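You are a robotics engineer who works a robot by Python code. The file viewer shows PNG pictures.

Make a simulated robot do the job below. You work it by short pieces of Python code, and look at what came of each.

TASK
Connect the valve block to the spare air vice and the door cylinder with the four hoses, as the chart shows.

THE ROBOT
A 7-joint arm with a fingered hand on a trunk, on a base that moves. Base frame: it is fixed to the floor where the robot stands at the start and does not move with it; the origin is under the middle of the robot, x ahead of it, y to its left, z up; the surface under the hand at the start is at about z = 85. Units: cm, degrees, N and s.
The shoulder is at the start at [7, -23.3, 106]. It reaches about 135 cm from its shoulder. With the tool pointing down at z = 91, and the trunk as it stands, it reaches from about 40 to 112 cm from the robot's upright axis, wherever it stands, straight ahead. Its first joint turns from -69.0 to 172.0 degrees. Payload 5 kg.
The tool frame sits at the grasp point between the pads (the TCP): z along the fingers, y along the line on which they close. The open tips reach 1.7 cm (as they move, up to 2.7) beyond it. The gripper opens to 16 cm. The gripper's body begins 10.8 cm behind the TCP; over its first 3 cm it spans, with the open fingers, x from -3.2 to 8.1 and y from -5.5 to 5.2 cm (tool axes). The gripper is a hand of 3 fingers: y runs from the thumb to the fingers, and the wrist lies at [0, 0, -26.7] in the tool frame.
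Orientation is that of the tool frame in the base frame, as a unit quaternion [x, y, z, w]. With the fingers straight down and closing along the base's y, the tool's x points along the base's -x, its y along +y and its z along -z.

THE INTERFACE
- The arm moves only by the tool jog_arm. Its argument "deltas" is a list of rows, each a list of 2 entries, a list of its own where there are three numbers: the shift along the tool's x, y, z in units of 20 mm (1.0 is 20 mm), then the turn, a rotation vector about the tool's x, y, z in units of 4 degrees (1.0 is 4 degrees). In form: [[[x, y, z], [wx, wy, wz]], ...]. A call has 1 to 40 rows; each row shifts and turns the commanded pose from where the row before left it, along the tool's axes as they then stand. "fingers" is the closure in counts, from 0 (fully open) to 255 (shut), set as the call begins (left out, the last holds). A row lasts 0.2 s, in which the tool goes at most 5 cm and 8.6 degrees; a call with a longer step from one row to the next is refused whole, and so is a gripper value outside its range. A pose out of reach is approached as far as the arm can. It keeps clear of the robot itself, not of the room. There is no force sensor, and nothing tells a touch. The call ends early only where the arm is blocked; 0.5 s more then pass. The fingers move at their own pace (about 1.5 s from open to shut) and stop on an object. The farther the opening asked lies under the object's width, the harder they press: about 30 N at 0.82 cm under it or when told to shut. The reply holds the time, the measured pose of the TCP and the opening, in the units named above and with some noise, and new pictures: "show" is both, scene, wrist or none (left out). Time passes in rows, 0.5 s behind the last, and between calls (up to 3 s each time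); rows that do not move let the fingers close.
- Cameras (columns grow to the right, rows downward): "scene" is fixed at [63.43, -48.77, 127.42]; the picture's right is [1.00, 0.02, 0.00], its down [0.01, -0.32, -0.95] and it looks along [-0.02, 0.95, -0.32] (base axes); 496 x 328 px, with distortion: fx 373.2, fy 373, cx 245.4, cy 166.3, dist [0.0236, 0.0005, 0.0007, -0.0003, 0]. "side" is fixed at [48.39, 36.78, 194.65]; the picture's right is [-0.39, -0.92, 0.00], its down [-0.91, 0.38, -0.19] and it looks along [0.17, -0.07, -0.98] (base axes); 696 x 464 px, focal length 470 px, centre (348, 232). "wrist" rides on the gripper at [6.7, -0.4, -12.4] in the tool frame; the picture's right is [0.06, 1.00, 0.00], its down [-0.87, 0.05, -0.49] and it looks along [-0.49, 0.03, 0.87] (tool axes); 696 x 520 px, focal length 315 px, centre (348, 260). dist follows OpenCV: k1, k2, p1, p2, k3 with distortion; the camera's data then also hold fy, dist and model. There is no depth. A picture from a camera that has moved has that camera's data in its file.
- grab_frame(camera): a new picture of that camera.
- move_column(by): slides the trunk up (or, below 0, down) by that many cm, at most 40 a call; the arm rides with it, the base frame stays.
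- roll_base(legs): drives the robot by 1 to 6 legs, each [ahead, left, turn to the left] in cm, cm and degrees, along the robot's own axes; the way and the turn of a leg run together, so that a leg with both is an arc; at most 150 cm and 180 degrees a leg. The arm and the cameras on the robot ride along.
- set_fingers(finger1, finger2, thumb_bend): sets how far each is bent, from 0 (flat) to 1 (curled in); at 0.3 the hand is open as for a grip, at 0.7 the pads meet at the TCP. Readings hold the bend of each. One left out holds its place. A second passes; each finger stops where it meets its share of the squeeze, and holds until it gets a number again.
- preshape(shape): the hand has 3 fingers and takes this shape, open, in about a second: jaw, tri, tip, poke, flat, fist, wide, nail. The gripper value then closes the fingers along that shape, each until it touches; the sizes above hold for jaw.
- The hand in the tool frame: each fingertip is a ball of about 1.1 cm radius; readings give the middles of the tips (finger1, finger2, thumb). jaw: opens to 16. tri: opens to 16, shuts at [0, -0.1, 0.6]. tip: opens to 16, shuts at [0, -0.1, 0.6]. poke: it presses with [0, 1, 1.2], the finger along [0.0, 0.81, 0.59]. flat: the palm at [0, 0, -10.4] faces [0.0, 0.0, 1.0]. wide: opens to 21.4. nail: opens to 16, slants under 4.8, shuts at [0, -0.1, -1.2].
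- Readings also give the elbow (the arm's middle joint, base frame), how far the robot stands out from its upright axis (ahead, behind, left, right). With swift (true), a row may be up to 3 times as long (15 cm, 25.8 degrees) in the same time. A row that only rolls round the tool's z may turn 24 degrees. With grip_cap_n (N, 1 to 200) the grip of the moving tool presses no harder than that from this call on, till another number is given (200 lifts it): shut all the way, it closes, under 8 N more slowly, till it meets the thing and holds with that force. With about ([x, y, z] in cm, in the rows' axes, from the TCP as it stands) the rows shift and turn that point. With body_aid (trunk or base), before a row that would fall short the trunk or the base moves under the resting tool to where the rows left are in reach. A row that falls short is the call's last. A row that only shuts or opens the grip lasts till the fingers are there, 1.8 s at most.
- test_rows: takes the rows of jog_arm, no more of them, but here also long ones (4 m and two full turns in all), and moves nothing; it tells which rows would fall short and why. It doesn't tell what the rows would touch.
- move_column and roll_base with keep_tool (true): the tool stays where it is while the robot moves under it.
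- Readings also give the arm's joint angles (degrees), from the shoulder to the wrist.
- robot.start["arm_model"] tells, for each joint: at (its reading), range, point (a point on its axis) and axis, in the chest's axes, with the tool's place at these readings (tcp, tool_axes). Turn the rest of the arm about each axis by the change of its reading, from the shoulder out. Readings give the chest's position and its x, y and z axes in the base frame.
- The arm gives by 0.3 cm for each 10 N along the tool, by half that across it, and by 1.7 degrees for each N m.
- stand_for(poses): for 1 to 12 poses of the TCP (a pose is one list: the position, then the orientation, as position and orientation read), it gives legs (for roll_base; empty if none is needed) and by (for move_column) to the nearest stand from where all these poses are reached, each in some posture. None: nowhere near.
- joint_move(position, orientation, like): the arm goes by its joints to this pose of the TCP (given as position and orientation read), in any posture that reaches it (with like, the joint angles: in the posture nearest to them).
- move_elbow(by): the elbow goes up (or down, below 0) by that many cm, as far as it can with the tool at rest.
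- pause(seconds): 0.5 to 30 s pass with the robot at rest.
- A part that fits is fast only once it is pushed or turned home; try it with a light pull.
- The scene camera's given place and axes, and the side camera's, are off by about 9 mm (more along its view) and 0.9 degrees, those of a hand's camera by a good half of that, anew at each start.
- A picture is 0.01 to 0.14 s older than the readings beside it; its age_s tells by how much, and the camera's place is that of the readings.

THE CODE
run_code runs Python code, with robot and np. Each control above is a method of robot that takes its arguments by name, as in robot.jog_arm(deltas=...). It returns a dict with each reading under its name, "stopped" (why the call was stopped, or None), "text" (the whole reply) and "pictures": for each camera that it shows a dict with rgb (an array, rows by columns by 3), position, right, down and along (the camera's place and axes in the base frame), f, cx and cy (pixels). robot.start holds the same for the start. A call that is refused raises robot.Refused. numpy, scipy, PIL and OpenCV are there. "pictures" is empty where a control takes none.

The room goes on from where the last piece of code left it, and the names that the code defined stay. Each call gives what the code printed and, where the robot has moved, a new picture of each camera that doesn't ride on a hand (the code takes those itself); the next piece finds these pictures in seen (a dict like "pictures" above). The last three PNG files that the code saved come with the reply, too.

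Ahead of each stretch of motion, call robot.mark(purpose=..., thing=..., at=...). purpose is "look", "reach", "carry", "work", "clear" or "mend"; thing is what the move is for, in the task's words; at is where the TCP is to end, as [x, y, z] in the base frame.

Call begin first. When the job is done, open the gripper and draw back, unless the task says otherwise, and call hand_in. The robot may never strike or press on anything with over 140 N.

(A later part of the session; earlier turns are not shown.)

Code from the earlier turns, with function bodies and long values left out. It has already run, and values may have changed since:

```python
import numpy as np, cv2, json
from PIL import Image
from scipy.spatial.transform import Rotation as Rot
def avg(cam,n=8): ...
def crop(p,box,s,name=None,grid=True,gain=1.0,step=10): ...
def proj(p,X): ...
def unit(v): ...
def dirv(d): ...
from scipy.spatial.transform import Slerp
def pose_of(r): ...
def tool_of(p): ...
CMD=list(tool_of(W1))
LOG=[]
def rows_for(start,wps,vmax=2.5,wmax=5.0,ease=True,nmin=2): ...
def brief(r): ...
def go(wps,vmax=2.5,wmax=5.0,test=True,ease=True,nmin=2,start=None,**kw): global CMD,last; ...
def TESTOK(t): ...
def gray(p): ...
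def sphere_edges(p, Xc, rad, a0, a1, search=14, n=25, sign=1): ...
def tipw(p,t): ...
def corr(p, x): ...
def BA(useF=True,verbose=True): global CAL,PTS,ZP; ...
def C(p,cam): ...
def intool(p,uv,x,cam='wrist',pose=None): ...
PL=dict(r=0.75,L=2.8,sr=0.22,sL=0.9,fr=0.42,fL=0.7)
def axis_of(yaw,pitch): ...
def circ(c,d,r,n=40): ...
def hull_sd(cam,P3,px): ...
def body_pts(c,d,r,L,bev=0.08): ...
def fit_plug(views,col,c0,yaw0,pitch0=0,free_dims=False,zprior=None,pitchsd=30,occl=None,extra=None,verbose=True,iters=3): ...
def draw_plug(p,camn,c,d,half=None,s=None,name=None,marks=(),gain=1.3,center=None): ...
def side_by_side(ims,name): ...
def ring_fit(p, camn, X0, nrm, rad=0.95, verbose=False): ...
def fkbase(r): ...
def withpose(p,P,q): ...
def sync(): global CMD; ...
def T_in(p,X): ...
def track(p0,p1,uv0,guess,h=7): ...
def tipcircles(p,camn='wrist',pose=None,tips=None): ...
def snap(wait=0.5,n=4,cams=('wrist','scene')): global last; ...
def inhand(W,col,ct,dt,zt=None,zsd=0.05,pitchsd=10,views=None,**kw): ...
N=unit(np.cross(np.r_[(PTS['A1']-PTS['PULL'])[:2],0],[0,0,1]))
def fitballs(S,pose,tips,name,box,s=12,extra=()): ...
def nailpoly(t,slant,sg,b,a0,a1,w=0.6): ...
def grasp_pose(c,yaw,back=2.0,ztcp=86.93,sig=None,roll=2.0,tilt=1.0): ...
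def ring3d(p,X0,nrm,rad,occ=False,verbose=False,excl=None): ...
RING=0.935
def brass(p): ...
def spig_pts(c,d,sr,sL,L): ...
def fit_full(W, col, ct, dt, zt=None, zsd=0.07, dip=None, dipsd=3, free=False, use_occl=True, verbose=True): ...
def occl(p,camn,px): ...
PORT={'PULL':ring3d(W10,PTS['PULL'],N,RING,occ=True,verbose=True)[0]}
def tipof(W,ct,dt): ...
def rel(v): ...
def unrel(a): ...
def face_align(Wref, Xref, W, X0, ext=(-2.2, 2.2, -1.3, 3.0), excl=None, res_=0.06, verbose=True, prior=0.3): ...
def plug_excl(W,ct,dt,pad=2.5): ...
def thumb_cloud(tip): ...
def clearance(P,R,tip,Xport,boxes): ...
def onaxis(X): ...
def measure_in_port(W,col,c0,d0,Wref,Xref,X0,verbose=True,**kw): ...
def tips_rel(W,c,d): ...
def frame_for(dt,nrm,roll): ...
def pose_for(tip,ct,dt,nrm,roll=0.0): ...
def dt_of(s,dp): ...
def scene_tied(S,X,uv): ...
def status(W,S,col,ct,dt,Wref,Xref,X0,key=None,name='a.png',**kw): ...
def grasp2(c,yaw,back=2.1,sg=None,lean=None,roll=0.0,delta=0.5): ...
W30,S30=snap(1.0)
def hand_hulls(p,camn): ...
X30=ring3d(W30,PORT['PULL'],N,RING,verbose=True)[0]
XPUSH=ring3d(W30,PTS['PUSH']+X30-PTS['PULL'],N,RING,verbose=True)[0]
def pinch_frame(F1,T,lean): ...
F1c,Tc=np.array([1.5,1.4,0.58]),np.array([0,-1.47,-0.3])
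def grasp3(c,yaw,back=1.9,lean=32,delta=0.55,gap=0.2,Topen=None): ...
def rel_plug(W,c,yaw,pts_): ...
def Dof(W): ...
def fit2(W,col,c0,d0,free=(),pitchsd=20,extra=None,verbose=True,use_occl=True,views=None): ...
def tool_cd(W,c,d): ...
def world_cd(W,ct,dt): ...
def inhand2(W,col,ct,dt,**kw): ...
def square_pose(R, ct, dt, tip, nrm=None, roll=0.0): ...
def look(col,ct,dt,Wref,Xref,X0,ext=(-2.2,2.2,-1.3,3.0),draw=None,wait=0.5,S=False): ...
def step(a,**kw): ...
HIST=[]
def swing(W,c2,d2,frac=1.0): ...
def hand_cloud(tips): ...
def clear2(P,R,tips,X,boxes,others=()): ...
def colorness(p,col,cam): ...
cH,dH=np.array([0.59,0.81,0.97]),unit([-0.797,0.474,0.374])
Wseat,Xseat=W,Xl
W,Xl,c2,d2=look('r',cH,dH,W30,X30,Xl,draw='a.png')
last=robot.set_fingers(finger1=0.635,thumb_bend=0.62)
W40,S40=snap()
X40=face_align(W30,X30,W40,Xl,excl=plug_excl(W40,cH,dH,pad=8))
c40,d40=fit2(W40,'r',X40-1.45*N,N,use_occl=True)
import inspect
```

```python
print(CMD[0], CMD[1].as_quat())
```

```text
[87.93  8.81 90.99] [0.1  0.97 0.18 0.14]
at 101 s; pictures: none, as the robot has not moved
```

```python
S=avg('scene',4);D=avg('side',4)
crop(D,[150,60,560,400],2.4,'side.png',step=20,gain=1.1)
crop(S,[0,60,496,328],2,'scene.png',step=20)
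print(PTS)
```

```text
{'PULL': array([89.42, 10.63, 90.18]), 'PUSH': array([84.77, 22.71, 90.23]), 'B3': array([81.39, 31.71, 90.32]), 'A3': array([80.17, 35.07, 90.21]), 'B1': array([76.47, 44.98, 90.29]), 'A1': array([75.29, 48.1 , 90.25]), 'V2': array([70.9 , 58.7 , 90.39]), 'V1': array([68.8 , 64.66, 90.35]), 'c1': array([90.26,  8.38, 85.61]), 'c2': array([88.65, 12.72, 85.5 ]), 'c3': array([96.48, 10.83, 93.61]), 'c4': array([94.94, 15.12, 93.58]), 'c5': array([92.03, 22.85, 93.6 ]), 'c6': array([90.3 , 27.21, 93.56]), 'c7': array([85.79, 20.65, 85.45]), 'c8': array([84.08, 24.76, 85.68]), 'screw': array([95.78,  9.15, 86.12]), 'r2': array([84.37,  6.83, 86.08]), 'r1': array([82.2 , 12.84, 86.08]), 'b1': array([74.39, 25.24, 86.07]), 'b2': array([70.01, 26.97, 86.08]), 'y1': array([45.72, 33.26, 86.08]), 'y2': array([40.62, 30.41, 86.08]), 'g1': array([50.02, 69.29, 86.08]), 'g2': array([44.24, 70.2 , 86.08])}
at 101 s; pictures: side.png, scene.png
```

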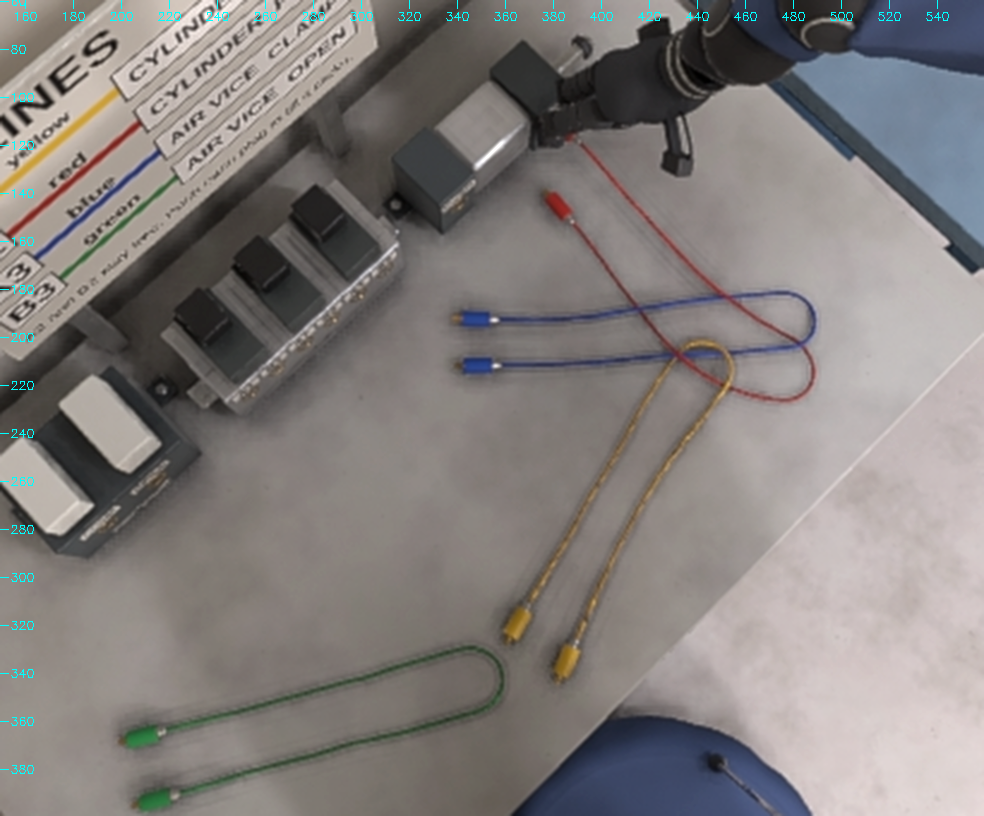

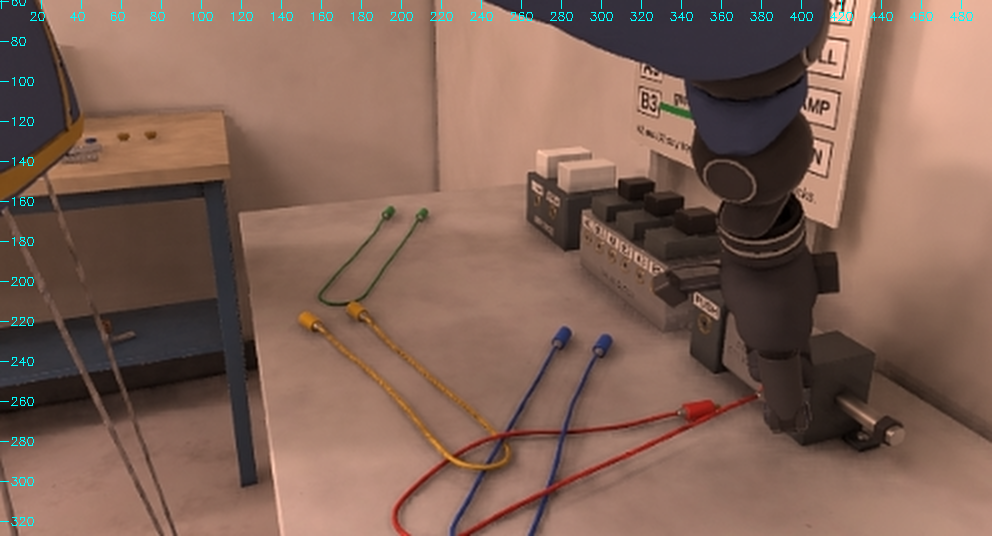

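```python
ZL=85.95
views=[(S,'scene'),(D,'side')]
E={}
for k,col,yaw in [('b1','b',66),('b2','b',68),('r1','r',15),('y1','y',126),('y2','y',130)]:
    c0=PTS[k].copy();c0[2]=ZL
    E[k]=fit_plug(views,col,c0,yaw,0,zprior=(ZL,0.1),pitchsd=3)
print(F1c,Tc,PORT,XPUSH)
gp=grasp3(E['b1'][0],E['b1'][1],back=2.05,lean=26,delta=0.45,gap=0.2);print(gp[0],gp[1].as_quat(),np.degrees((gp[1]*CMD[1].inv()).as_rotvec()))
```

```text
plug c [74.51 25.14 86.13] yaw 64.5 pitch 0.9 r 0.765 L 2.860 off [0.16 0.16] sd [0.02 0.04 0.04 1.28 1.8 ] rms 0.34
plug c [70.13 26.85 86.1 ] yaw 67.5 pitch 0.3 r 0.765 L 2.860 off [0.19 0.14] sd [0.02 0.04 0.04 1.29 1.82] rms 0.31
plug c [82.29 12.85 85.88] yaw 19.3 pitch 5.0 r 0.765 L 2.860 off [0.78 0.08] sd [0.03 0.03 0.02 1.51 1.51] rms 0.66
plug c [45.75 33.23 86.13] yaw 123.7 pitch -3.9 r 0.765 L 2.860 off [0.17 0.22] sd [0.03 0.03 0.04 1.41 1.87] rms 0.37
plug c [40.77 30.38 86.12] yaw 128.5 pitch -4.9 r 0.765 L 2.860 off [0.12 0.25] sd [0.03 0.03 0.04 1.37 1.8 ] rms 0.33
[1.5  1.4  0.58] [ 0.   -1.47 -0.3 ] {'PULL': array([89.41, 10.71, 90.17])} [84.84 22.8  90.01]
[75.17 24.79 86.92] [-0.33  0.91  0.25  0.06] [ 2.65 -2.93 52.28]
at 101 s; pictures: none, as the robot has not moved
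```

```python
c=E['b1'][0].copy();c[2]=ZL;yaw=65.0
gp=grasp3(c,yaw,back=2.05,lean=26,delta=0.45,gap=0.2)
robot.mark(purpose='reach',thing='blue hose plug',at=gp[0].round(1).tolist())
P0,R0=CMD
sl=Slerp([0,1],Rot.concatenate([R0,gp[1]]))
w1=(P0+unrel([-0.9,0,1.6]),R0)
w2=(P0+unrel([-3.0,1.0,3.4]),sl(0.05))
w3=(gp[0]+[1.5,-2.5,5.0],sl(0.85))
w4=(gp[0]+[0,0,1.7],gp[1])
go([w1,w2,w3,w4],vmax=2.2,wmax=5)
last=robot.set_fingers(finger1=0.625,thumb_bend=0.64);brief(last)
W,S=snap(0)
Image.fromarray(W['rgb']).save('w.png')
c,yaw,pit=fit_plug([(W,'wrist')],'b',c,yaw,0,zprior=(ZL,0.03),pitchsd=2,occl=occl)
draw_plug(W,'wrist',c,axis_of(yaw,pit),name='a.png',gain=1.5)
```

```text
t 104.8 pos [75.21, 24.74, 88.18] w 3.18 bend [0.63, 1.0, 0.63] tips [[1.54, 2.54, 0.69], [-1.52, -2.46, -5.31], [0.04, -1.87, -0.24]] q [92.4, 53.4, -114.3, 103.6, -43.2, 12.1, 24.1] stopped None
   err [ 0.04 -0.06 -0.27] [-0.3  -0.02  0.1 ]
t 105.6 pos [75.22, 24.78, 88.23] w 3.01 bend [0.62, 1.0, 0.65] tips [[1.5, 2.57, 0.74], [-1.52, -2.46, -5.31], [0.0, -1.5, -0.25]] q [92.4, 53.4, -114.2, 103.6, -43.2, 12.2, 24.2] stopped None
plug c [74.69 25.32 85.94] yaw 65.7 pitch -1.5 r 0.765 L 2.860 off [0.11] sd [0.01 0.03 0.03 0.18 0.61] rms 0.24
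at 106 s; pictures: scene, side, w.png, a.png
```

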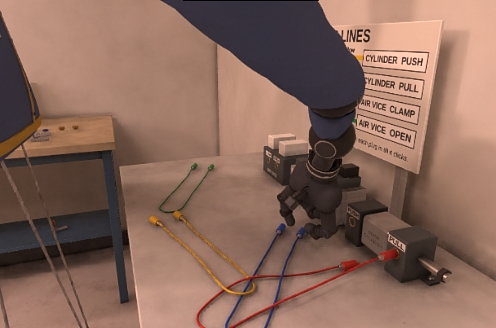

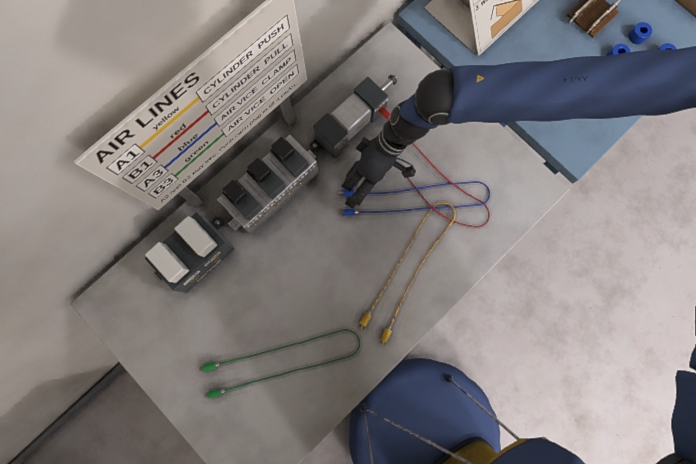

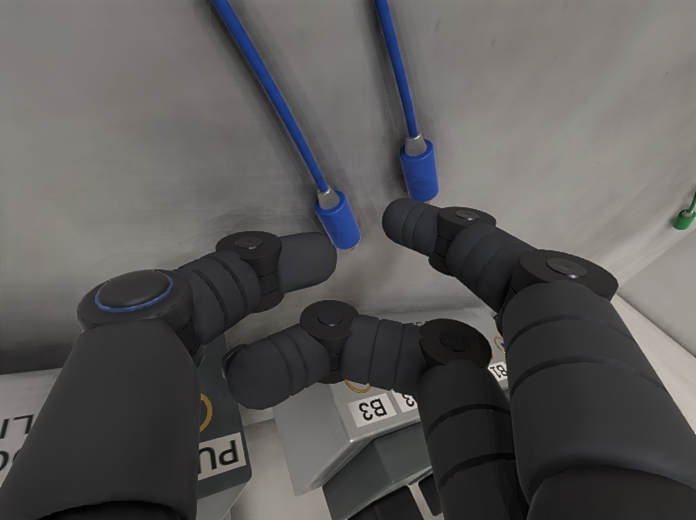

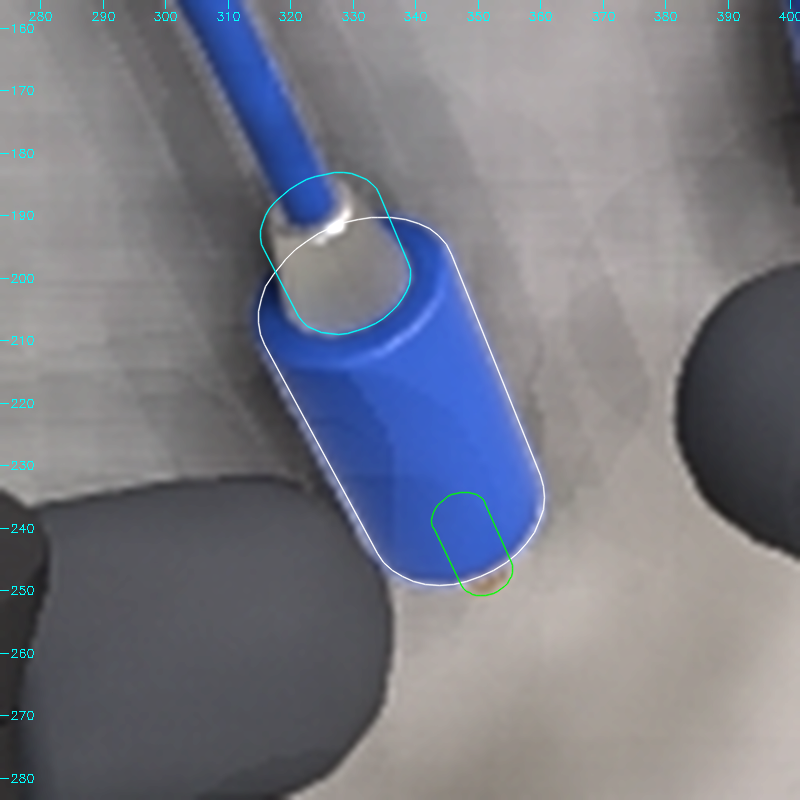

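```python
sync()
c2_,y2_,p2_=fit_plug([(W,'wrist')],'b',np.r_[E['b2'][0][:2]+[0.2,0.2],ZL],67.5,0,zprior=(ZL,0.03),pitchsd=2,occl=occl)
gp=grasp3(c,yaw,back=2.05,lean=26,delta=0.45,gap=0.2)
M=np.array([dirv(yaw),dirv(yaw+90),[0,0,1]])
for t in W['tips']: print(M@(gp[0]+gp[1].apply(t)-c))
print('b2',M@(c2_-c))
for k,p in hand_cloud(W['tips']).items():
    w=gp[0]+gp[1].apply(p)-c2_;d=dirv(y2_);a=w@d;rad=np.linalg.norm(w-np.outer(a,d),axis=1)
    print(k,np.hypot(np.clip(rad-0.765,0,9),np.clip(abs(a)-1.43,0,9)).min().round(2),'table',(w[:,2].min()+0.765).round(2))
print(gp[0]-CMD[0])
```

```text
plug c [70.33 27.01 85.93] yaw 69.0 pitch -2.3 r 0.765 L 2.860 off [0.07] sd [0.   0.03 0.03 0.37 0.64] rms 0.33
[-0.18  2.32  0.79]
[-1.76 -4.92  4.81]
[-0.61 -2.09  0.39]
b2 [-0.26  4.67 -0.01]
f1dist 0.69 table 0.53
f1mid 1.24 table 2.6
f1prox 5.22 table 6.65
f2dist 6.57 table 3.9
f2mid 5.98 table 3.62
f2prox 5.55 table 5.97
thdist 4.82 table -0.0
thmid 6.64 table 0.1
thprox 9.04 table 2.24
cam 12.26 table 8.65
[ 0.14  0.21 -1.5 ]
at 106 s; pictures: none, as the robot has not moved
```

```python
cB1,yawB1=c.copy(),yaw
go([gp],vmax=0.8)
W,=snap(0.5,cams=('wrist',))
c,yaw,pit=fit_plug([(W,'wrist')],'b',cB1,yawB1,0,zprior=(ZL,0.03),pitchsd=2,occl=occl)
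print(rel_plug(W,c,yaw,W['tips']));brief(last)
draw_plug(W,'wrist',c,axis_of(yaw,pit),name='a.png',gain=1.5,half=90);
```

```text
t 106.4 pos [75.35, 24.95, 86.76] w 3.01 bend [0.62, 1.0, 0.65] tips [[1.5, 2.57, 0.74], [-1.52, -2.46, -5.31], [0.0, -1.5, -0.25]] q [91.0, 53.0, -114.2, 102.6, -42.0, 12.0, 22.7] stopped None
   err [-0.01 -0.04  0.03] [ 0.09 -0.36 -0.23]
plug c [74.57 25.26 85.91] yaw 65.7 pitch -1.1 r 0.765 L 2.860 off [-0.02] sd [0.01 0.03 0.03 0.16 0.53] rms 0.30
[array([-0.12,  2.23,  0.86]), array([-1.73, -4.98,  4.91]), array([-0.55, -2.18,  0.48])]
t 106.9 pos [75.34, 24.94, 86.79] w 3.01 bend [0.62, 1.0, 0.65] tips [[1.5, 2.57, 0.74], [-1.52, -2.46, -5.31], [0.0, -1.5, -0.25]] q [91.0, 53.1, -114.2, 102.6, -41.9, 11.9, 22.7] stopped None
at 107 s; pictures: scene, side, a.png
```

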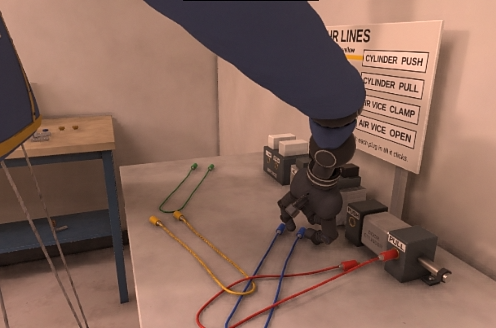

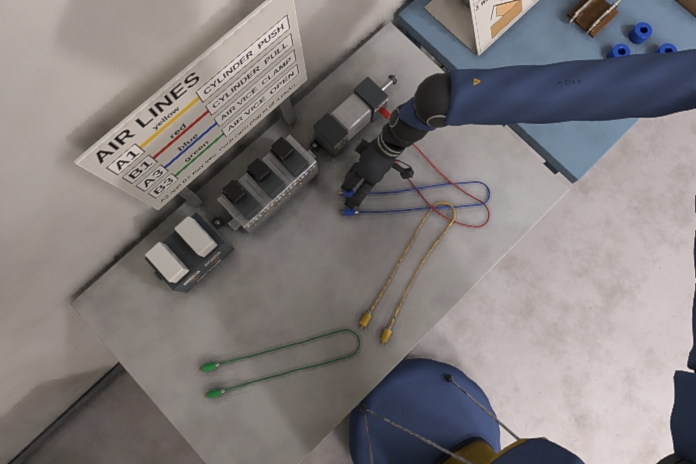

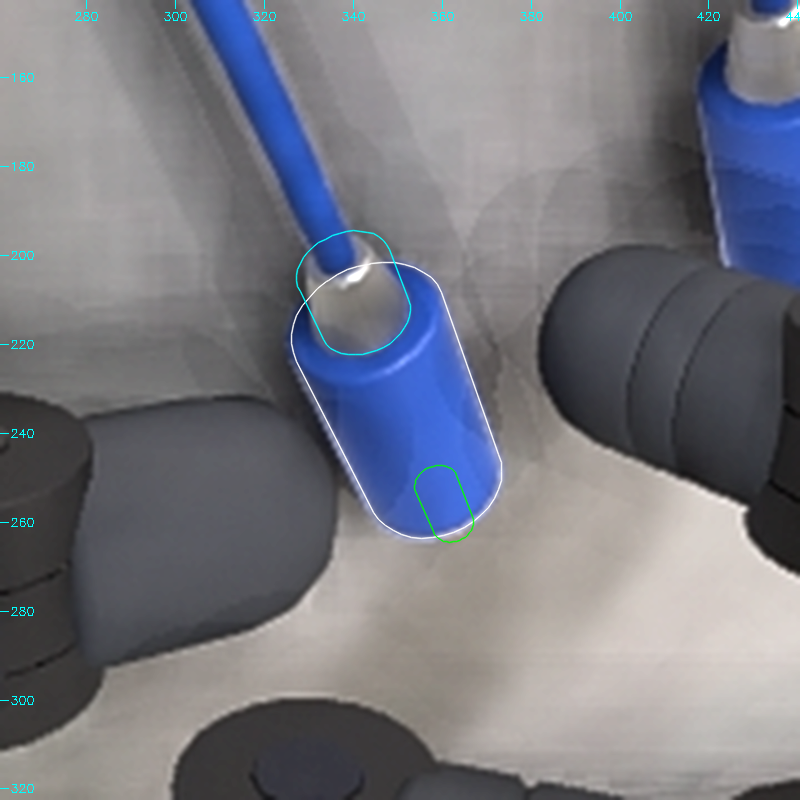

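```python
last=robot.set_fingers(finger1=0.675);brief(last)
last=robot.set_fingers(finger1=0.75,thumb_bend=0.70);brief(last)
W,=snap(1.0,cams=('wrist',));brief(last)
ct,dt=inhand2(W,'b',np.array([0.55,0.85,1.06]),unit(np.array([-0.78,0.44,0.445])))
print(world_cd(W,ct,dt))
draw_plug(W,'wrist',*world_cd(W,ct,dt),name='a.png',gain=1.5,half=90);
```

```text
t 107.7 pos [75.34, 24.94, 86.8] w 2.14 bend [0.67, 1.0, 0.65] tips [[1.49, 1.72, 0.74], [-1.52, -2.46, -5.31], [0.0, -1.5, -0.25]] q [91.0, 53.1, -114.2, 102.6, -41.9, 11.9, 22.8] stopped None
t 108.7 pos [75.34, 24.94, 86.78] w 1.41 bend [0.66, 1.0, 0.74] tips [[1.47, 1.78, 0.58], [-1.44, -2.42, -5.17], [-0.07, -0.54, 0.08]] q [91.0, 53.1, -114.2, 102.6, -42.0, 11.9, 22.8] stopped None
t 109.7 pos [75.34, 24.94, 86.8] w 1.42 bend [0.66, 1.0, 0.75] tips [[1.47, 1.78, 0.58], [-1.44, -2.42, -5.17], [-0.07, -0.54, 0.08]] q [91.0, 53.1, -114.2, 102.6, -42.0, 11.9, 22.8] stopped None
  in tool [0.73 0.78 1.04] dir [-0.725, 0.495, 0.478] | world yaw-N 57.8 pitch -0.3 | pinch along -0.40 up 0.56 skew 5.5 D 2.83
(array([74.22, 25.53, 86.01]), array([ 0.2 ,  0.98, -0.01]))
at 110 s; pictures: scene, side, a.png
```

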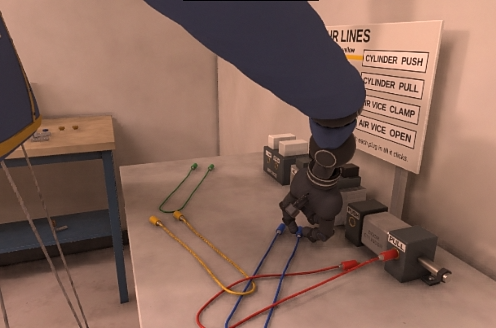

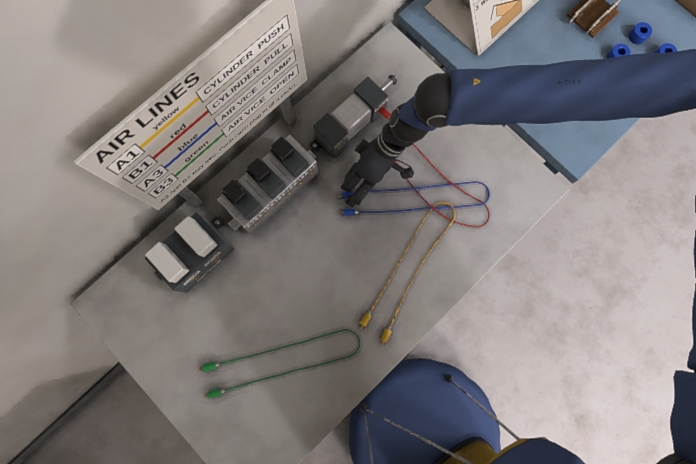

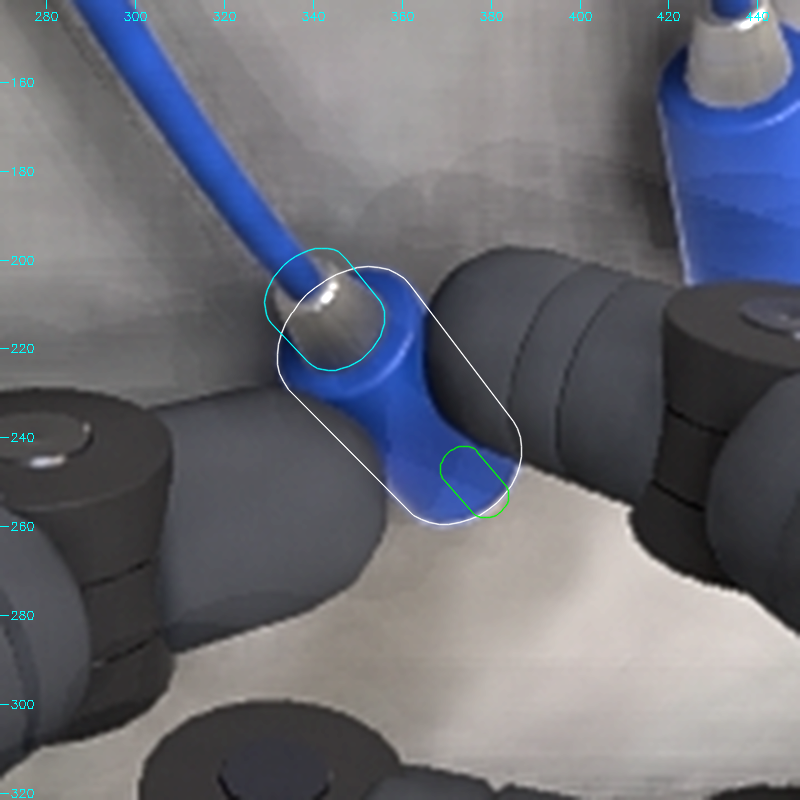

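```python
tips=W['tips'].copy()
X0=PTS['A3']+(XPUSH-PTS['PUSH'])*[1,1,1];print(X0)
VALVE=[(0,3.55),(0.6,5.45)]
for roll in (-15,-8,0,10):
    P,R=square_pose(CMD[1],ct,dt,X0+N*0.86,roll=roll);print(roll,clear2(P,R,tips,X0,VALVE), R.apply([0,0,1]).round(2))
def vis(P,R,X,ct,dt,tips):
    Wf=withpose(dict(W),P,R.as_quat());Wf['tips']=tips;Wf['pose']=(P,R)
    q=proj(C(Wf,'wrist'),circ(X,N,RING,36));m=occl(Wf,'wrist',q)|plug_excl(Wf,ct,dt)(q)
    return 1-m.mean(),q.mean(0)
for up in (-1,0,1,2,3):
    print(up,[ '%.2f'%vis(*square_pose(CMD[1],ct,dt,X0+unrel([-n,0,up])),X0,ct,dt,tips)[0] for n in (0.5,0.9,1.3,1.7,2.1,2.5,3,4,5)])
```

```text
[80.25 35.16 89.98]
-15 {'f1dist': 0.69, 'f1mid': 0.27, 'f1prox': 2.4, 'f2dist': 1.52, 'f2mid': 0.88, 'f2prox': 0.33, 'thdist': 0.87, 'thmid': 2.12, 'thprox': 4.61, 'cam': 12.55} [ 0.31  0.52 -0.79]
-8 {'f1dist': 0.69, 'f1mid': 0.27, 'f1prox': 2.32, 'f2dist': 1.56, 'f2mid': 0.96, 'f2prox': 0.5, 'thdist': 0.87, 'thmid': 2.12, 'thprox': 4.61, 'cam': 12.64} [ 0.35  0.43 -0.83]
0 {'f1dist': 0.69, 'f1mid': 0.27, 'f1prox': 2.15, 'f2dist': 1.59, 'f2mid': 1.02, 'f2prox': 0.64, 'thdist': 0.87, 'thmid': 2.12, 'thprox': 4.61, 'cam': 12.63} [ 0.39  0.32 -0.86]
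10 {'f1dist': 0.69, 'f1mid': 0.27, 'f1prox': 1.87, 'f2dist': 1.72, 'f2mid': 0.98, 'f2prox': 0.68, 'thdist': 0.87, 'thmid': 2.12, 'thprox': 4.68, 'cam': 12.34} [ 0.44  0.18 -0.88]
-1 ['0.72', '0.78', '0.75', '0.75', '0.78', '0.81', '0.83', '1.00', '1.00']
0 ['0.47', '0.44', '0.50', '0.58', '0.72', '0.75', '0.75', '0.75', '0.83']
1 ['0.03', '0.31', '0.33', '0.42', '0.47', '0.44', '0.50', '0.75', '0.72']
2 ['0.00', '0.00', '0.00', '0.00', '0.11', '0.28', '0.33', '0.50', '0.67']
3 ['0.00', '0.00', '0.00', '0.00', '0.00', '0.00', '0.00', '0.25', '0.42']
at 110 s; pictures: none, as the robot has not moved
```

```python
Pa,Ra=square_pose(CMD[1],ct,dt,X0+unrel([-1.5,0,-0.5]))
robot.mark(purpose='carry',thing='blue hose plug to valve port A3',at=square_pose(CMD[1],ct,dt,X0+N*0.7)[0].round(1).tolist())
def rows_seq(start,segs):
    rows=[];s=start
    for wps,kw in segs:
        rows+=rows_for(s,wps,**kw);s=[np.array(wps[-1][0],float),wps[-1][1]]
    return rows,s
def go2(segs):
    global last,CMD
    rows,s=rows_seq(CMD,segs);assert len(rows)<=40,len(rows)
    t=robot.test_rows(deltas=rows)
    if 'short' in t['text'] and not TESTOK(t): print('TEST:',t['text']); raise RuntimeError('would fall short')
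    r=robot.jog_arm(deltas=rows);last=r;LOG.append(r);CMD=s
    p,R=pose_of(r);brief(r);print('   rows',len(rows),'err',p-CMD[0],np.degrees((R*CMD[1].inv()).as_rotvec()))
    return r
P0,R0=CMD;sl=Slerp([0,1],Rot.concatenate([R0,Ra]))
go2([([(P0+[0,0,1.4],R0)],dict(vmax=0.7,ease=False)),
     ([(P0+[0.2,1.5,2.8],sl(0.15)),(Pa+unrel([-1.8,-1.0,0]),sl(0.92)),(Pa,Ra)],dict(vmax=1.3,wmax=4.5))])
W,S=snap(0.5)
c2,d2=inhand2(W,'b',ct,dt)
Xs,Xr,rr=ring3d(W,X0,N,RING,occ=True,verbose=True,excl=plug_excl(W,c2,d2,pad=3))
print(rel(Xs-X0),rel(Xs-tipof(W,c2,d2)))
Image.fromarray(W['rgb']).save('w.png')
draw_plug(W,'wrist',*world_cd(W,c2,d2),marks=[circ(Xs,N,0.29),circ(Xs,N,RING)],half=80,name='a.png',gain=1.5);
```

```text
t 114.0 pos [76.65, 32.54, 90.31] w 1.41 bend [0.66, 1.0, 0.75] tips [[1.47, 1.78, 0.58], [-1.52, -2.38, -5.2], [-0.07, -0.54, 0.08]] q [88.4, 46.7, -107.3, 115.0, -48.4, -28.2, 89.5] stopped None
   rows 19 err [-0.14 -0.01  0.05] [ 0.2  -0.22 -0.2 ]
  in tool [0.66 0.79 1.22] dir [-0.738, 0.498, 0.454] | world yaw-N -0.8 pitch 1.8 | pinch along -0.52 up 0.71 skew 5.0 D 2.83
  ring uv [395.1  270.05] r 0.951 n 57 mad 0.003 X [79.94 35.22 90.13]
[-0.26  0.17  0.14] [1.18 0.14 0.64]
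at 114 s; pictures: scene, side, w.png, a.png
```

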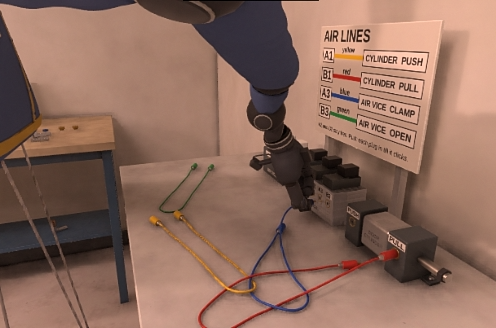

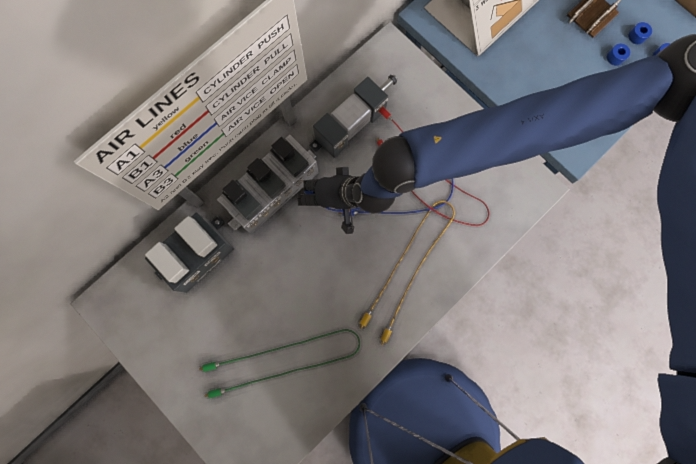

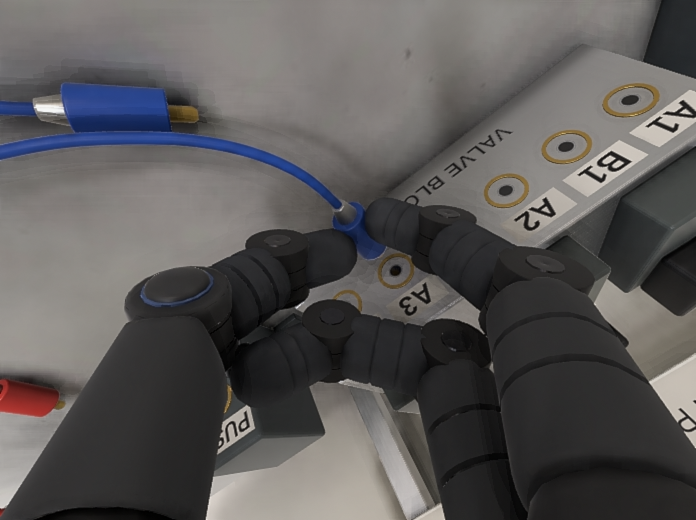

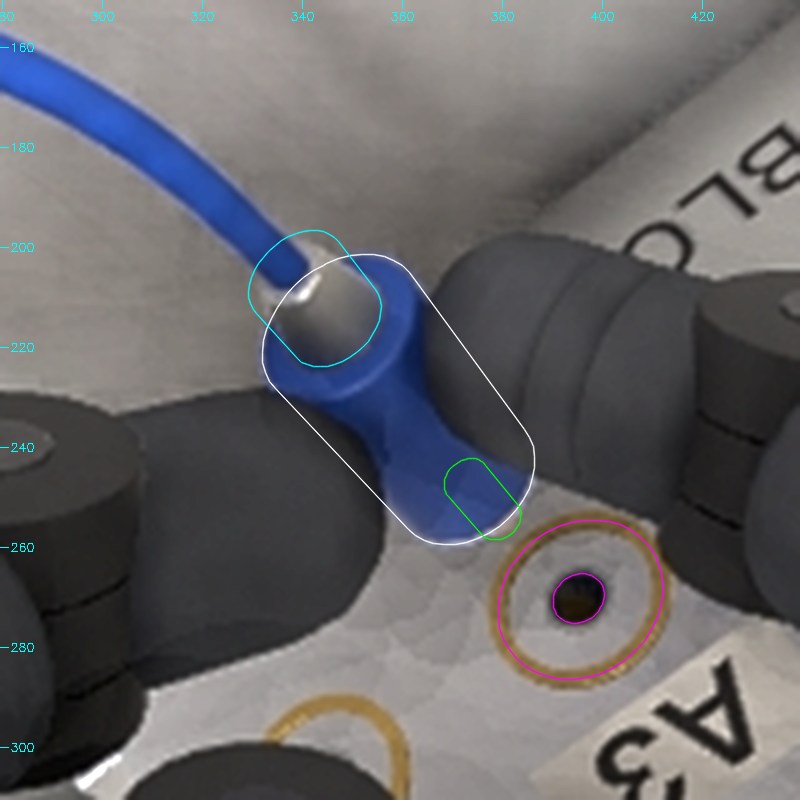

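```python
Wref=W;Xref=Xs.copy();Wref['excl']=plug_excl(W,c2,d2,pad=4)
S=avg('scene',16);S['tips']=W['tips'];S['pose']=W['pose']
cw,dw=world_cd(W,c2,d2)
draw_plug(S,'scene',cw,dw,marks=[circ(Xs,N,RING)],half=22,name='s.png',gain=1.6)
crop(S,[280,170,335,225],15,'s2.png',gain=1.7)
A=pinch_frame(F1c,Tc,26);camt=np.array([6.7,-0.4,-12.4])
for nm,v in [('red',np.array([0.55,0.85,1.06])),('b#1',ct),('b#2',c2)]: print(nm,A@v,np.linalg.norm(v-camt))
print('ray',rel(unit(cw-C(W,'wrist')['position'])))
for fr in [(),('r',),('L',)]:
    fit2(W,'b',cw,dw,free=fr)
print(fit_plug([(W,'wrist')],'b',c2_,69,0,pitchsd=2,occl=occl))
print(fit2(W,'b',c2_,dirv(69)))
```

```text
red [-0.38  1.34 -0.46] 14.851148103766254
b#1 [-0.56  1.33 -0.39] 14.758451821362089
b#2 [-0.55  1.38 -0.57] 14.94783008164748
ray [ 0.76 -0.06 -0.64]
  plug [76.74 33.9  89.42] yaw 19.9 pitch 1.8 dims  off 0.03 sd [0.04 0.01 0.04 0.22 0.38] rms 0.27
  plug [76.76 33.91 89.39] yaw 19.9 pitch 1.9 dims [0.769, 2.86, 0.45, 0.34, 0.7] off 0.02 sd [0.14 0.04 0.12 0.27 0.68] rms 0.27
  plug [76.7  33.89 89.45] yaw 20.0 pitch 2.1 dims [0.765, 2.829, 0.45, 0.34, 0.7] off 0.04 sd [0.08 0.02 0.07 0.29 0.79] rms 0.27
plug c [69.54 27.68 87.82] yaw 69.4 pitch -0.8 r 0.766 L 2.860 off [0.6] sd [0.01 0.01 0.04 0.22 0.54] rms 0.96
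(array([69.54, 27.68, 87.82]), np.float64(69.43213201832387), np.float64(-0.8120067720361445))
  plug [66.17 31.77 97.42] yaw 77.3 pitch -12.4 dims  off 0.10 sd [0.01 0.   0.   0.2  0.2 ] rms 1.05
(array([66.17, 31.77, 97.42]), array([ 0.21,  0.95, -0.21]))
at 114 s; pictures: s.png, s2.png
```

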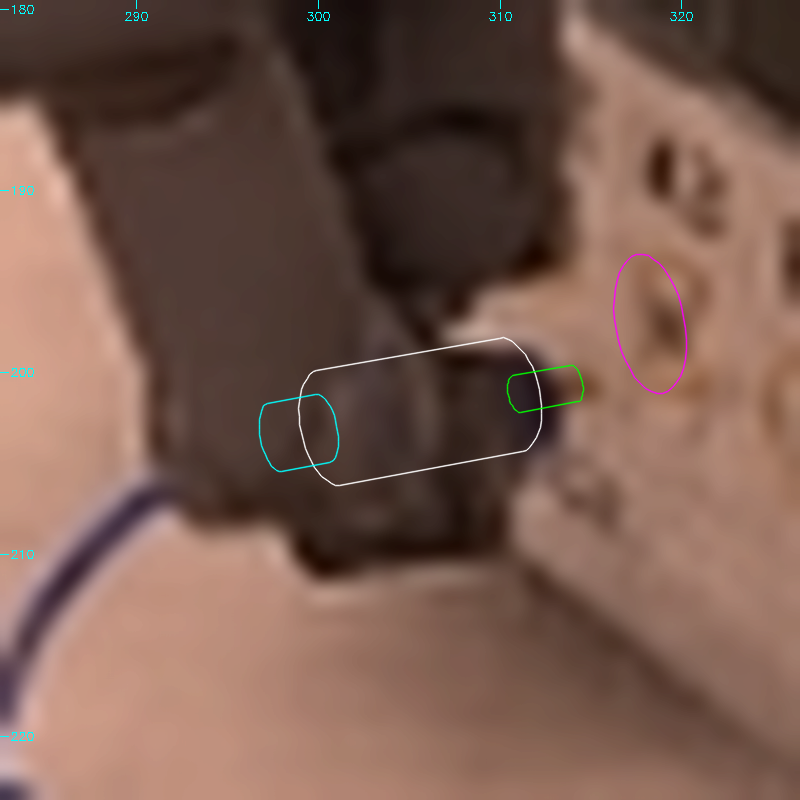

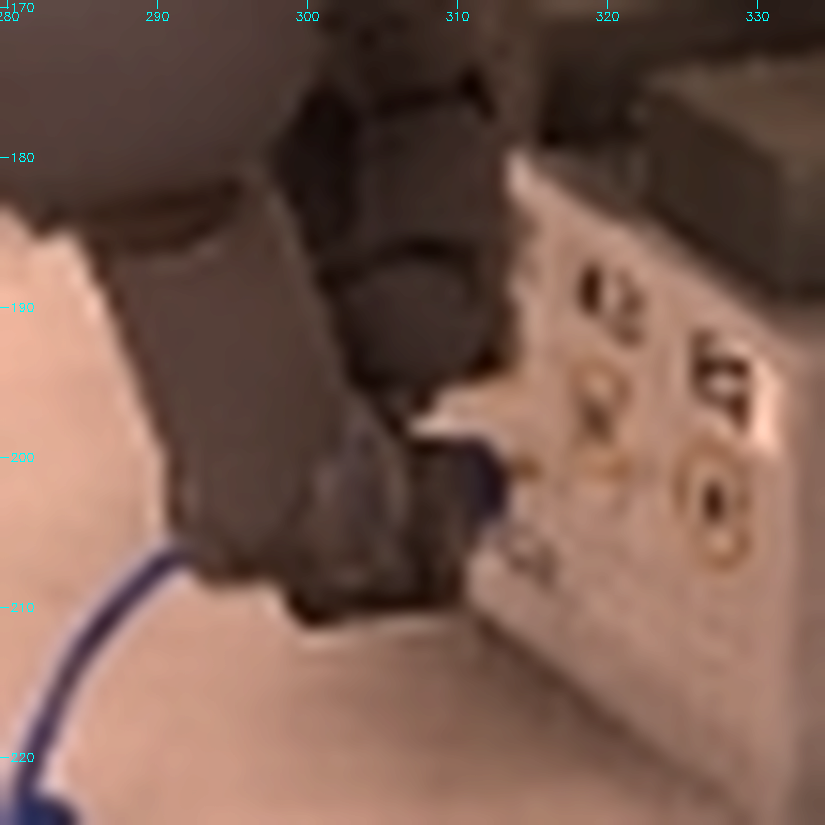

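```python
ct,dt=c2.copy(),d2.copy()
Pn,Rn=swing(W,ct,dt)
e=rel(Xref-tipof(W,ct,dt))
go([(Pn+unrel(e-[0.4,0,-0.08]),Rn)],vmax=0.5,ease=False)
EXT=(-2.2,2.2,-1.3,3.0)
W,X,c2,d2=look('b',ct,dt,Wref,Xref,Xref,ext=EXT,draw='a.png')
print(X,ring3d(W,X,N,RING,occ=True,verbose=True,excl=plug_excl(W,c2,d2,pad=3))[0])
S=avg('scene',16)
draw_plug(S,'scene',*world_cd(W,c2,d2),marks=[circ(X,N,RING)],half=16,name='s.png',gain=1.6);
```

```text
t 115.3 pos [77.54, 32.88, 91.06] w 1.41 bend [0.66, 1.0, 0.75] tips [[1.47, 1.78, 0.58], [-1.52, -2.38, -5.2], [-0.07, -0.54, 0.08]] q [90.2, 45.8, -107.6, 113.5, -49.7, -24.7, 90.2] stopped None
   err [ 0.01 -0.06  0.  ] [ 0.38 -0.23 -0.5 ]
  in tool [0.67 0.79 1.2 ] dir [-0.735, 0.503, 0.455] | world yaw-N 0.2 pitch 0.1 | pinch along -0.50 up 0.69 skew 5.3 D 2.83
  tips [1.47, 1.78, 0.58] [-0.07, -0.54, 0.08] slip along -0.02 | port-tip old grasp [ 0.47  0.09 -0.12] now [ 0.49  0.07 -0.14]
  ring uv [382.78 255.32] r 0.944 n 35 mad 0.002 X [79.96 35.18 90.08]
[80.08 35.22 90.01] [79.96 35.18 90.08]
at 116 s; pictures: scene, side, a.png, s.png
```

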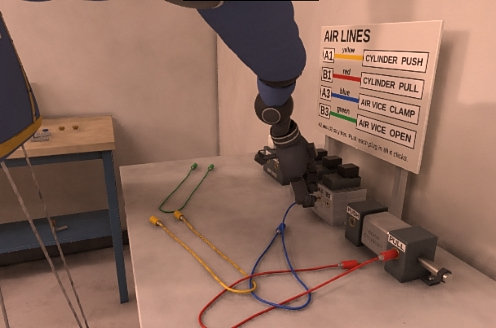

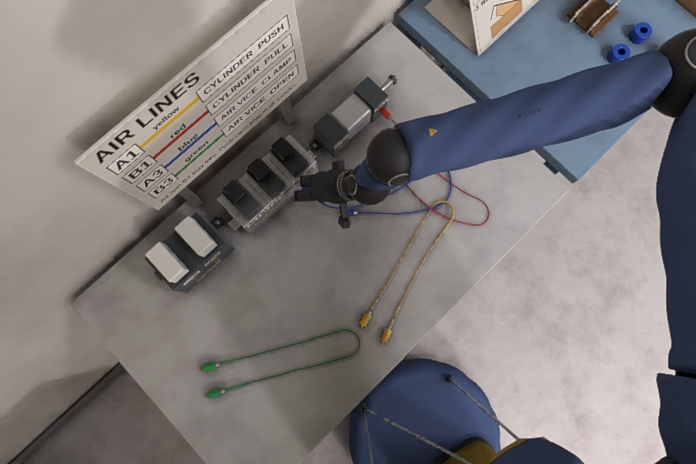

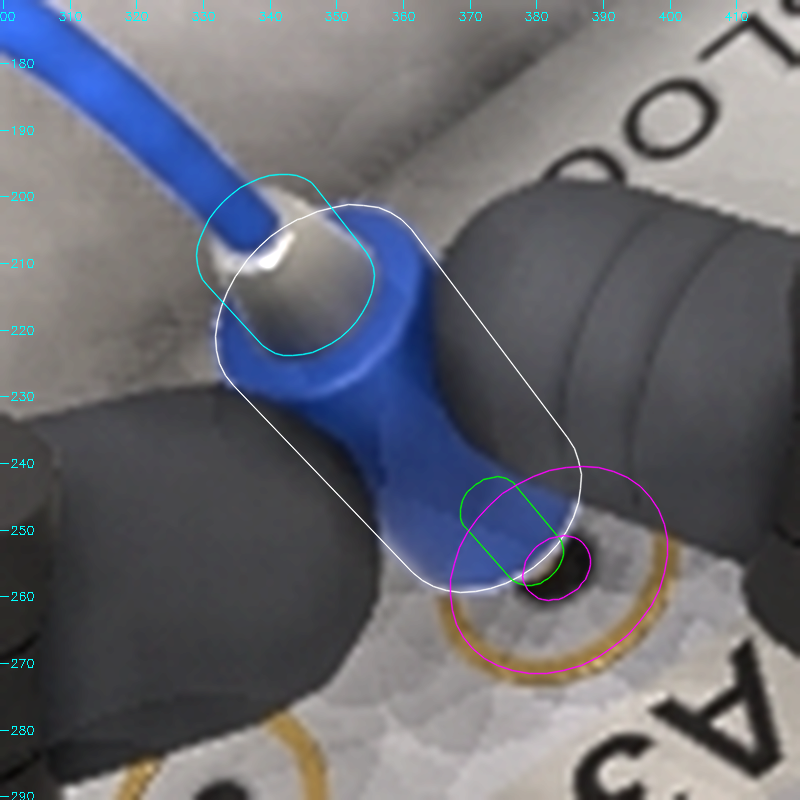

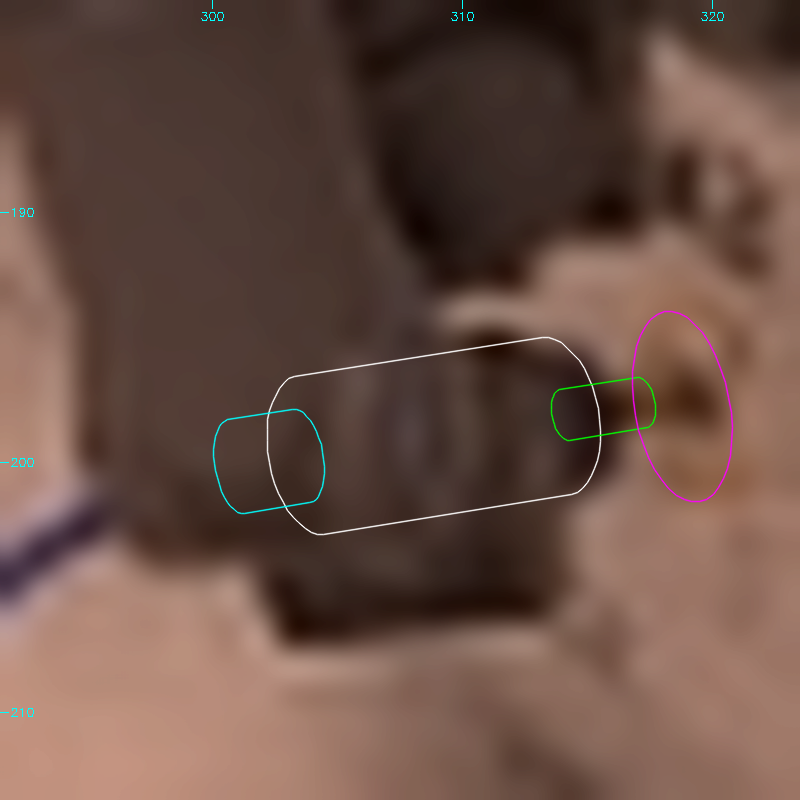

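```python
robot.mark(purpose='work',thing='push blue plug into A3 till it clicks',at=(CMD[0]+N*1.2).round(1).tolist())
go([(CMD[0]+unrel([0.15,0.08,0]),CMD[1]),(CMD[0]+unrel([0.7,0.08,0]),CMD[1])],vmax=0.2,ease=False)
W,X,c2,d2=look('b',ct,dt,Wref,Xref,X,ext=EXT,draw='a.png')
print('lag',rel(CMD[0]-pose_of(last)[0]))
S=avg('scene',16)
draw_plug(S,'scene',*world_cd(W,c2,d2),marks=[circ(X,N,RING)],half=16,name='s.png',gain=1.6);
```

```text
t 116.8 pos [78.04, 33.11, 91.15] w 1.34 bend [0.67, 1.0, 0.76] tips [[1.47, 1.78, 0.58], [-1.52, -2.38, -5.2], [-0.07, -0.54, 0.08]] q [90.1, 45.5, -107.4, 112.8, -49.9, -24.3, 90.0] stopped None
   err [-0.12 -0.15  0.09] [ 0.34 -0.28 -0.29]
  in tool [0.72 0.76 1.24] dir [-0.734, 0.489, 0.472] | world yaw-N -0.2 pitch -1.1 | pinch along -0.48 up 0.75 skew 4.9 D 2.83
  tips [1.47, 1.78, 0.58] [-0.07, -0.54, 0.08] slip along -0.05 | port-tip old grasp [-0.17  0.   -0.09] now [-0.12 -0.02  0.  ]
lag [ 0.16  0.09 -0.1 ]
at 117 s; pictures: scene, side, a.png, s.png
```

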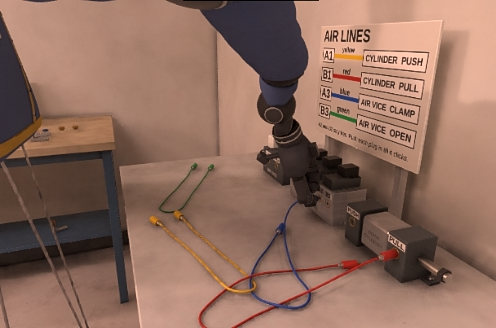

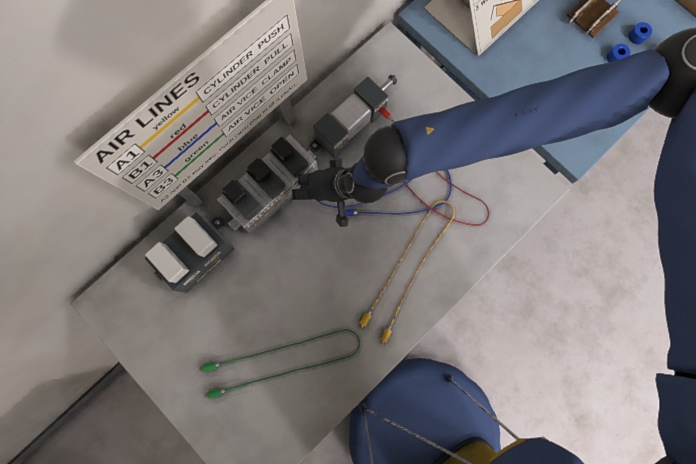

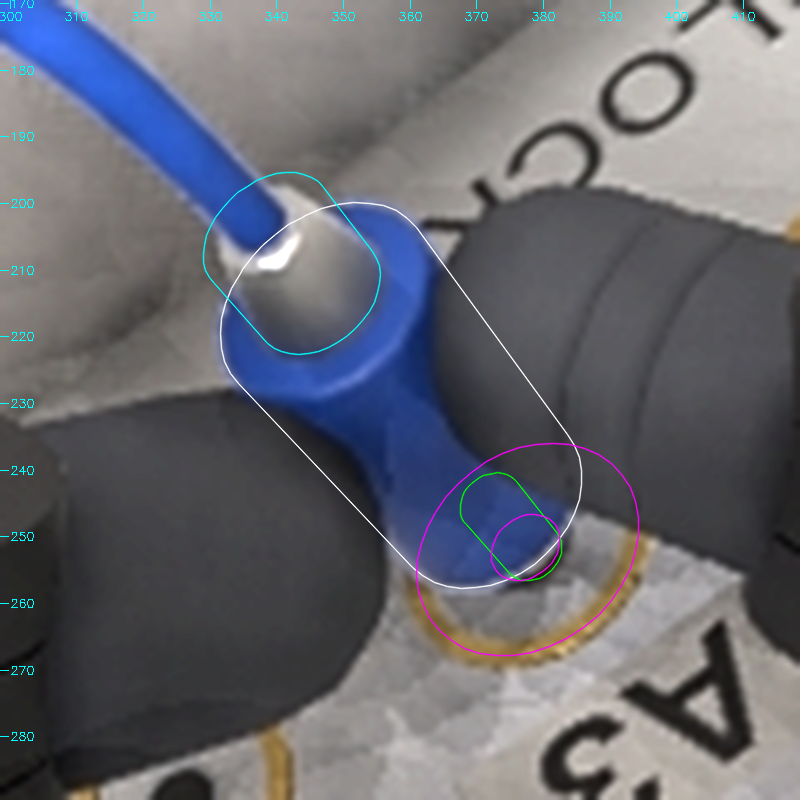

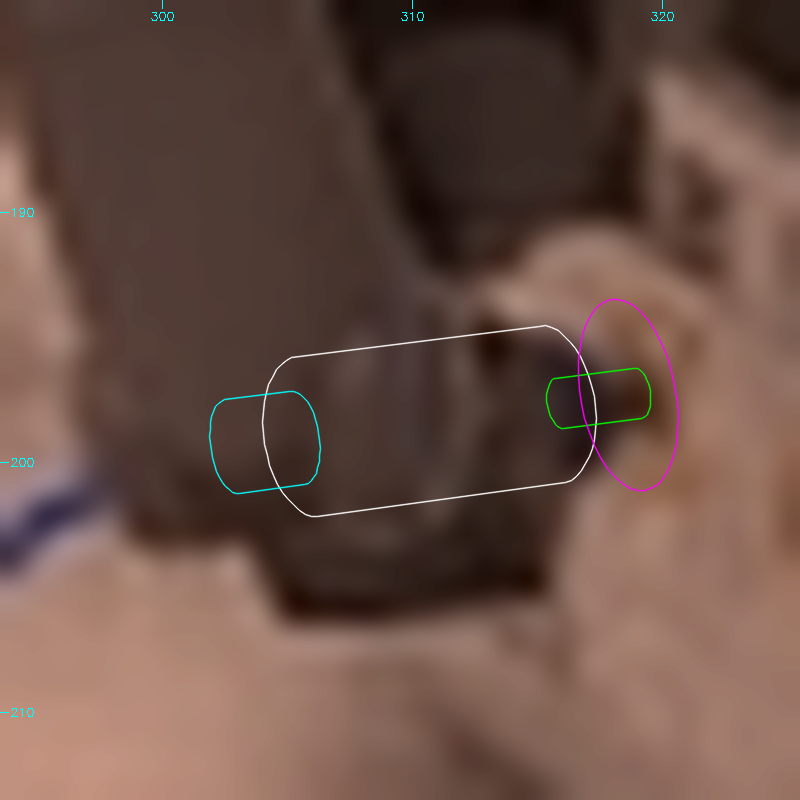

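```python
go([(CMD[0]+unrel([0.1,0,-0.07]),CMD[1]),(CMD[0]+unrel([0.6,0,-0.07]),CMD[1])],vmax=0.18,ease=False)
W,X,c2,d2=look('b',ct,dt,Wref,Xref,X,ext=EXT,draw='a.png')
print('lag',rel(CMD[0]-pose_of(last)[0]))
```

```text
t 118.4 pos [78.46, 33.23, 91.09] w 1.3 bend [0.67, 1.0, 0.75] tips [[1.53, 1.72, 0.62], [-1.52, -2.38, -5.2], [0.01, -0.62, 0.07]] q [90.0, 45.1, -107.2, 111.9, -50.0, -23.8, 89.5] stopped None
   err [-0.26 -0.24  0.1 ] [ 0.24 -0.02 -0.25]
  in tool [0.75 0.65 1.22] dir [-0.738, 0.502, 0.45] | world yaw-N 0.2 pitch 0.2 | pinch along -0.46 up 0.73 skew 6.1 D 2.84
  tips [1.53, 1.72, 0.62] [0.01, -0.62, 0.07] slip along -0.14 | port-tip old grasp [-0.65 -0.05 -0.05] now [-0.51 -0.01  0.02]
lag [ 0.31  0.13 -0.1 ]
at 119 s; pictures: scene, side, a.png
```

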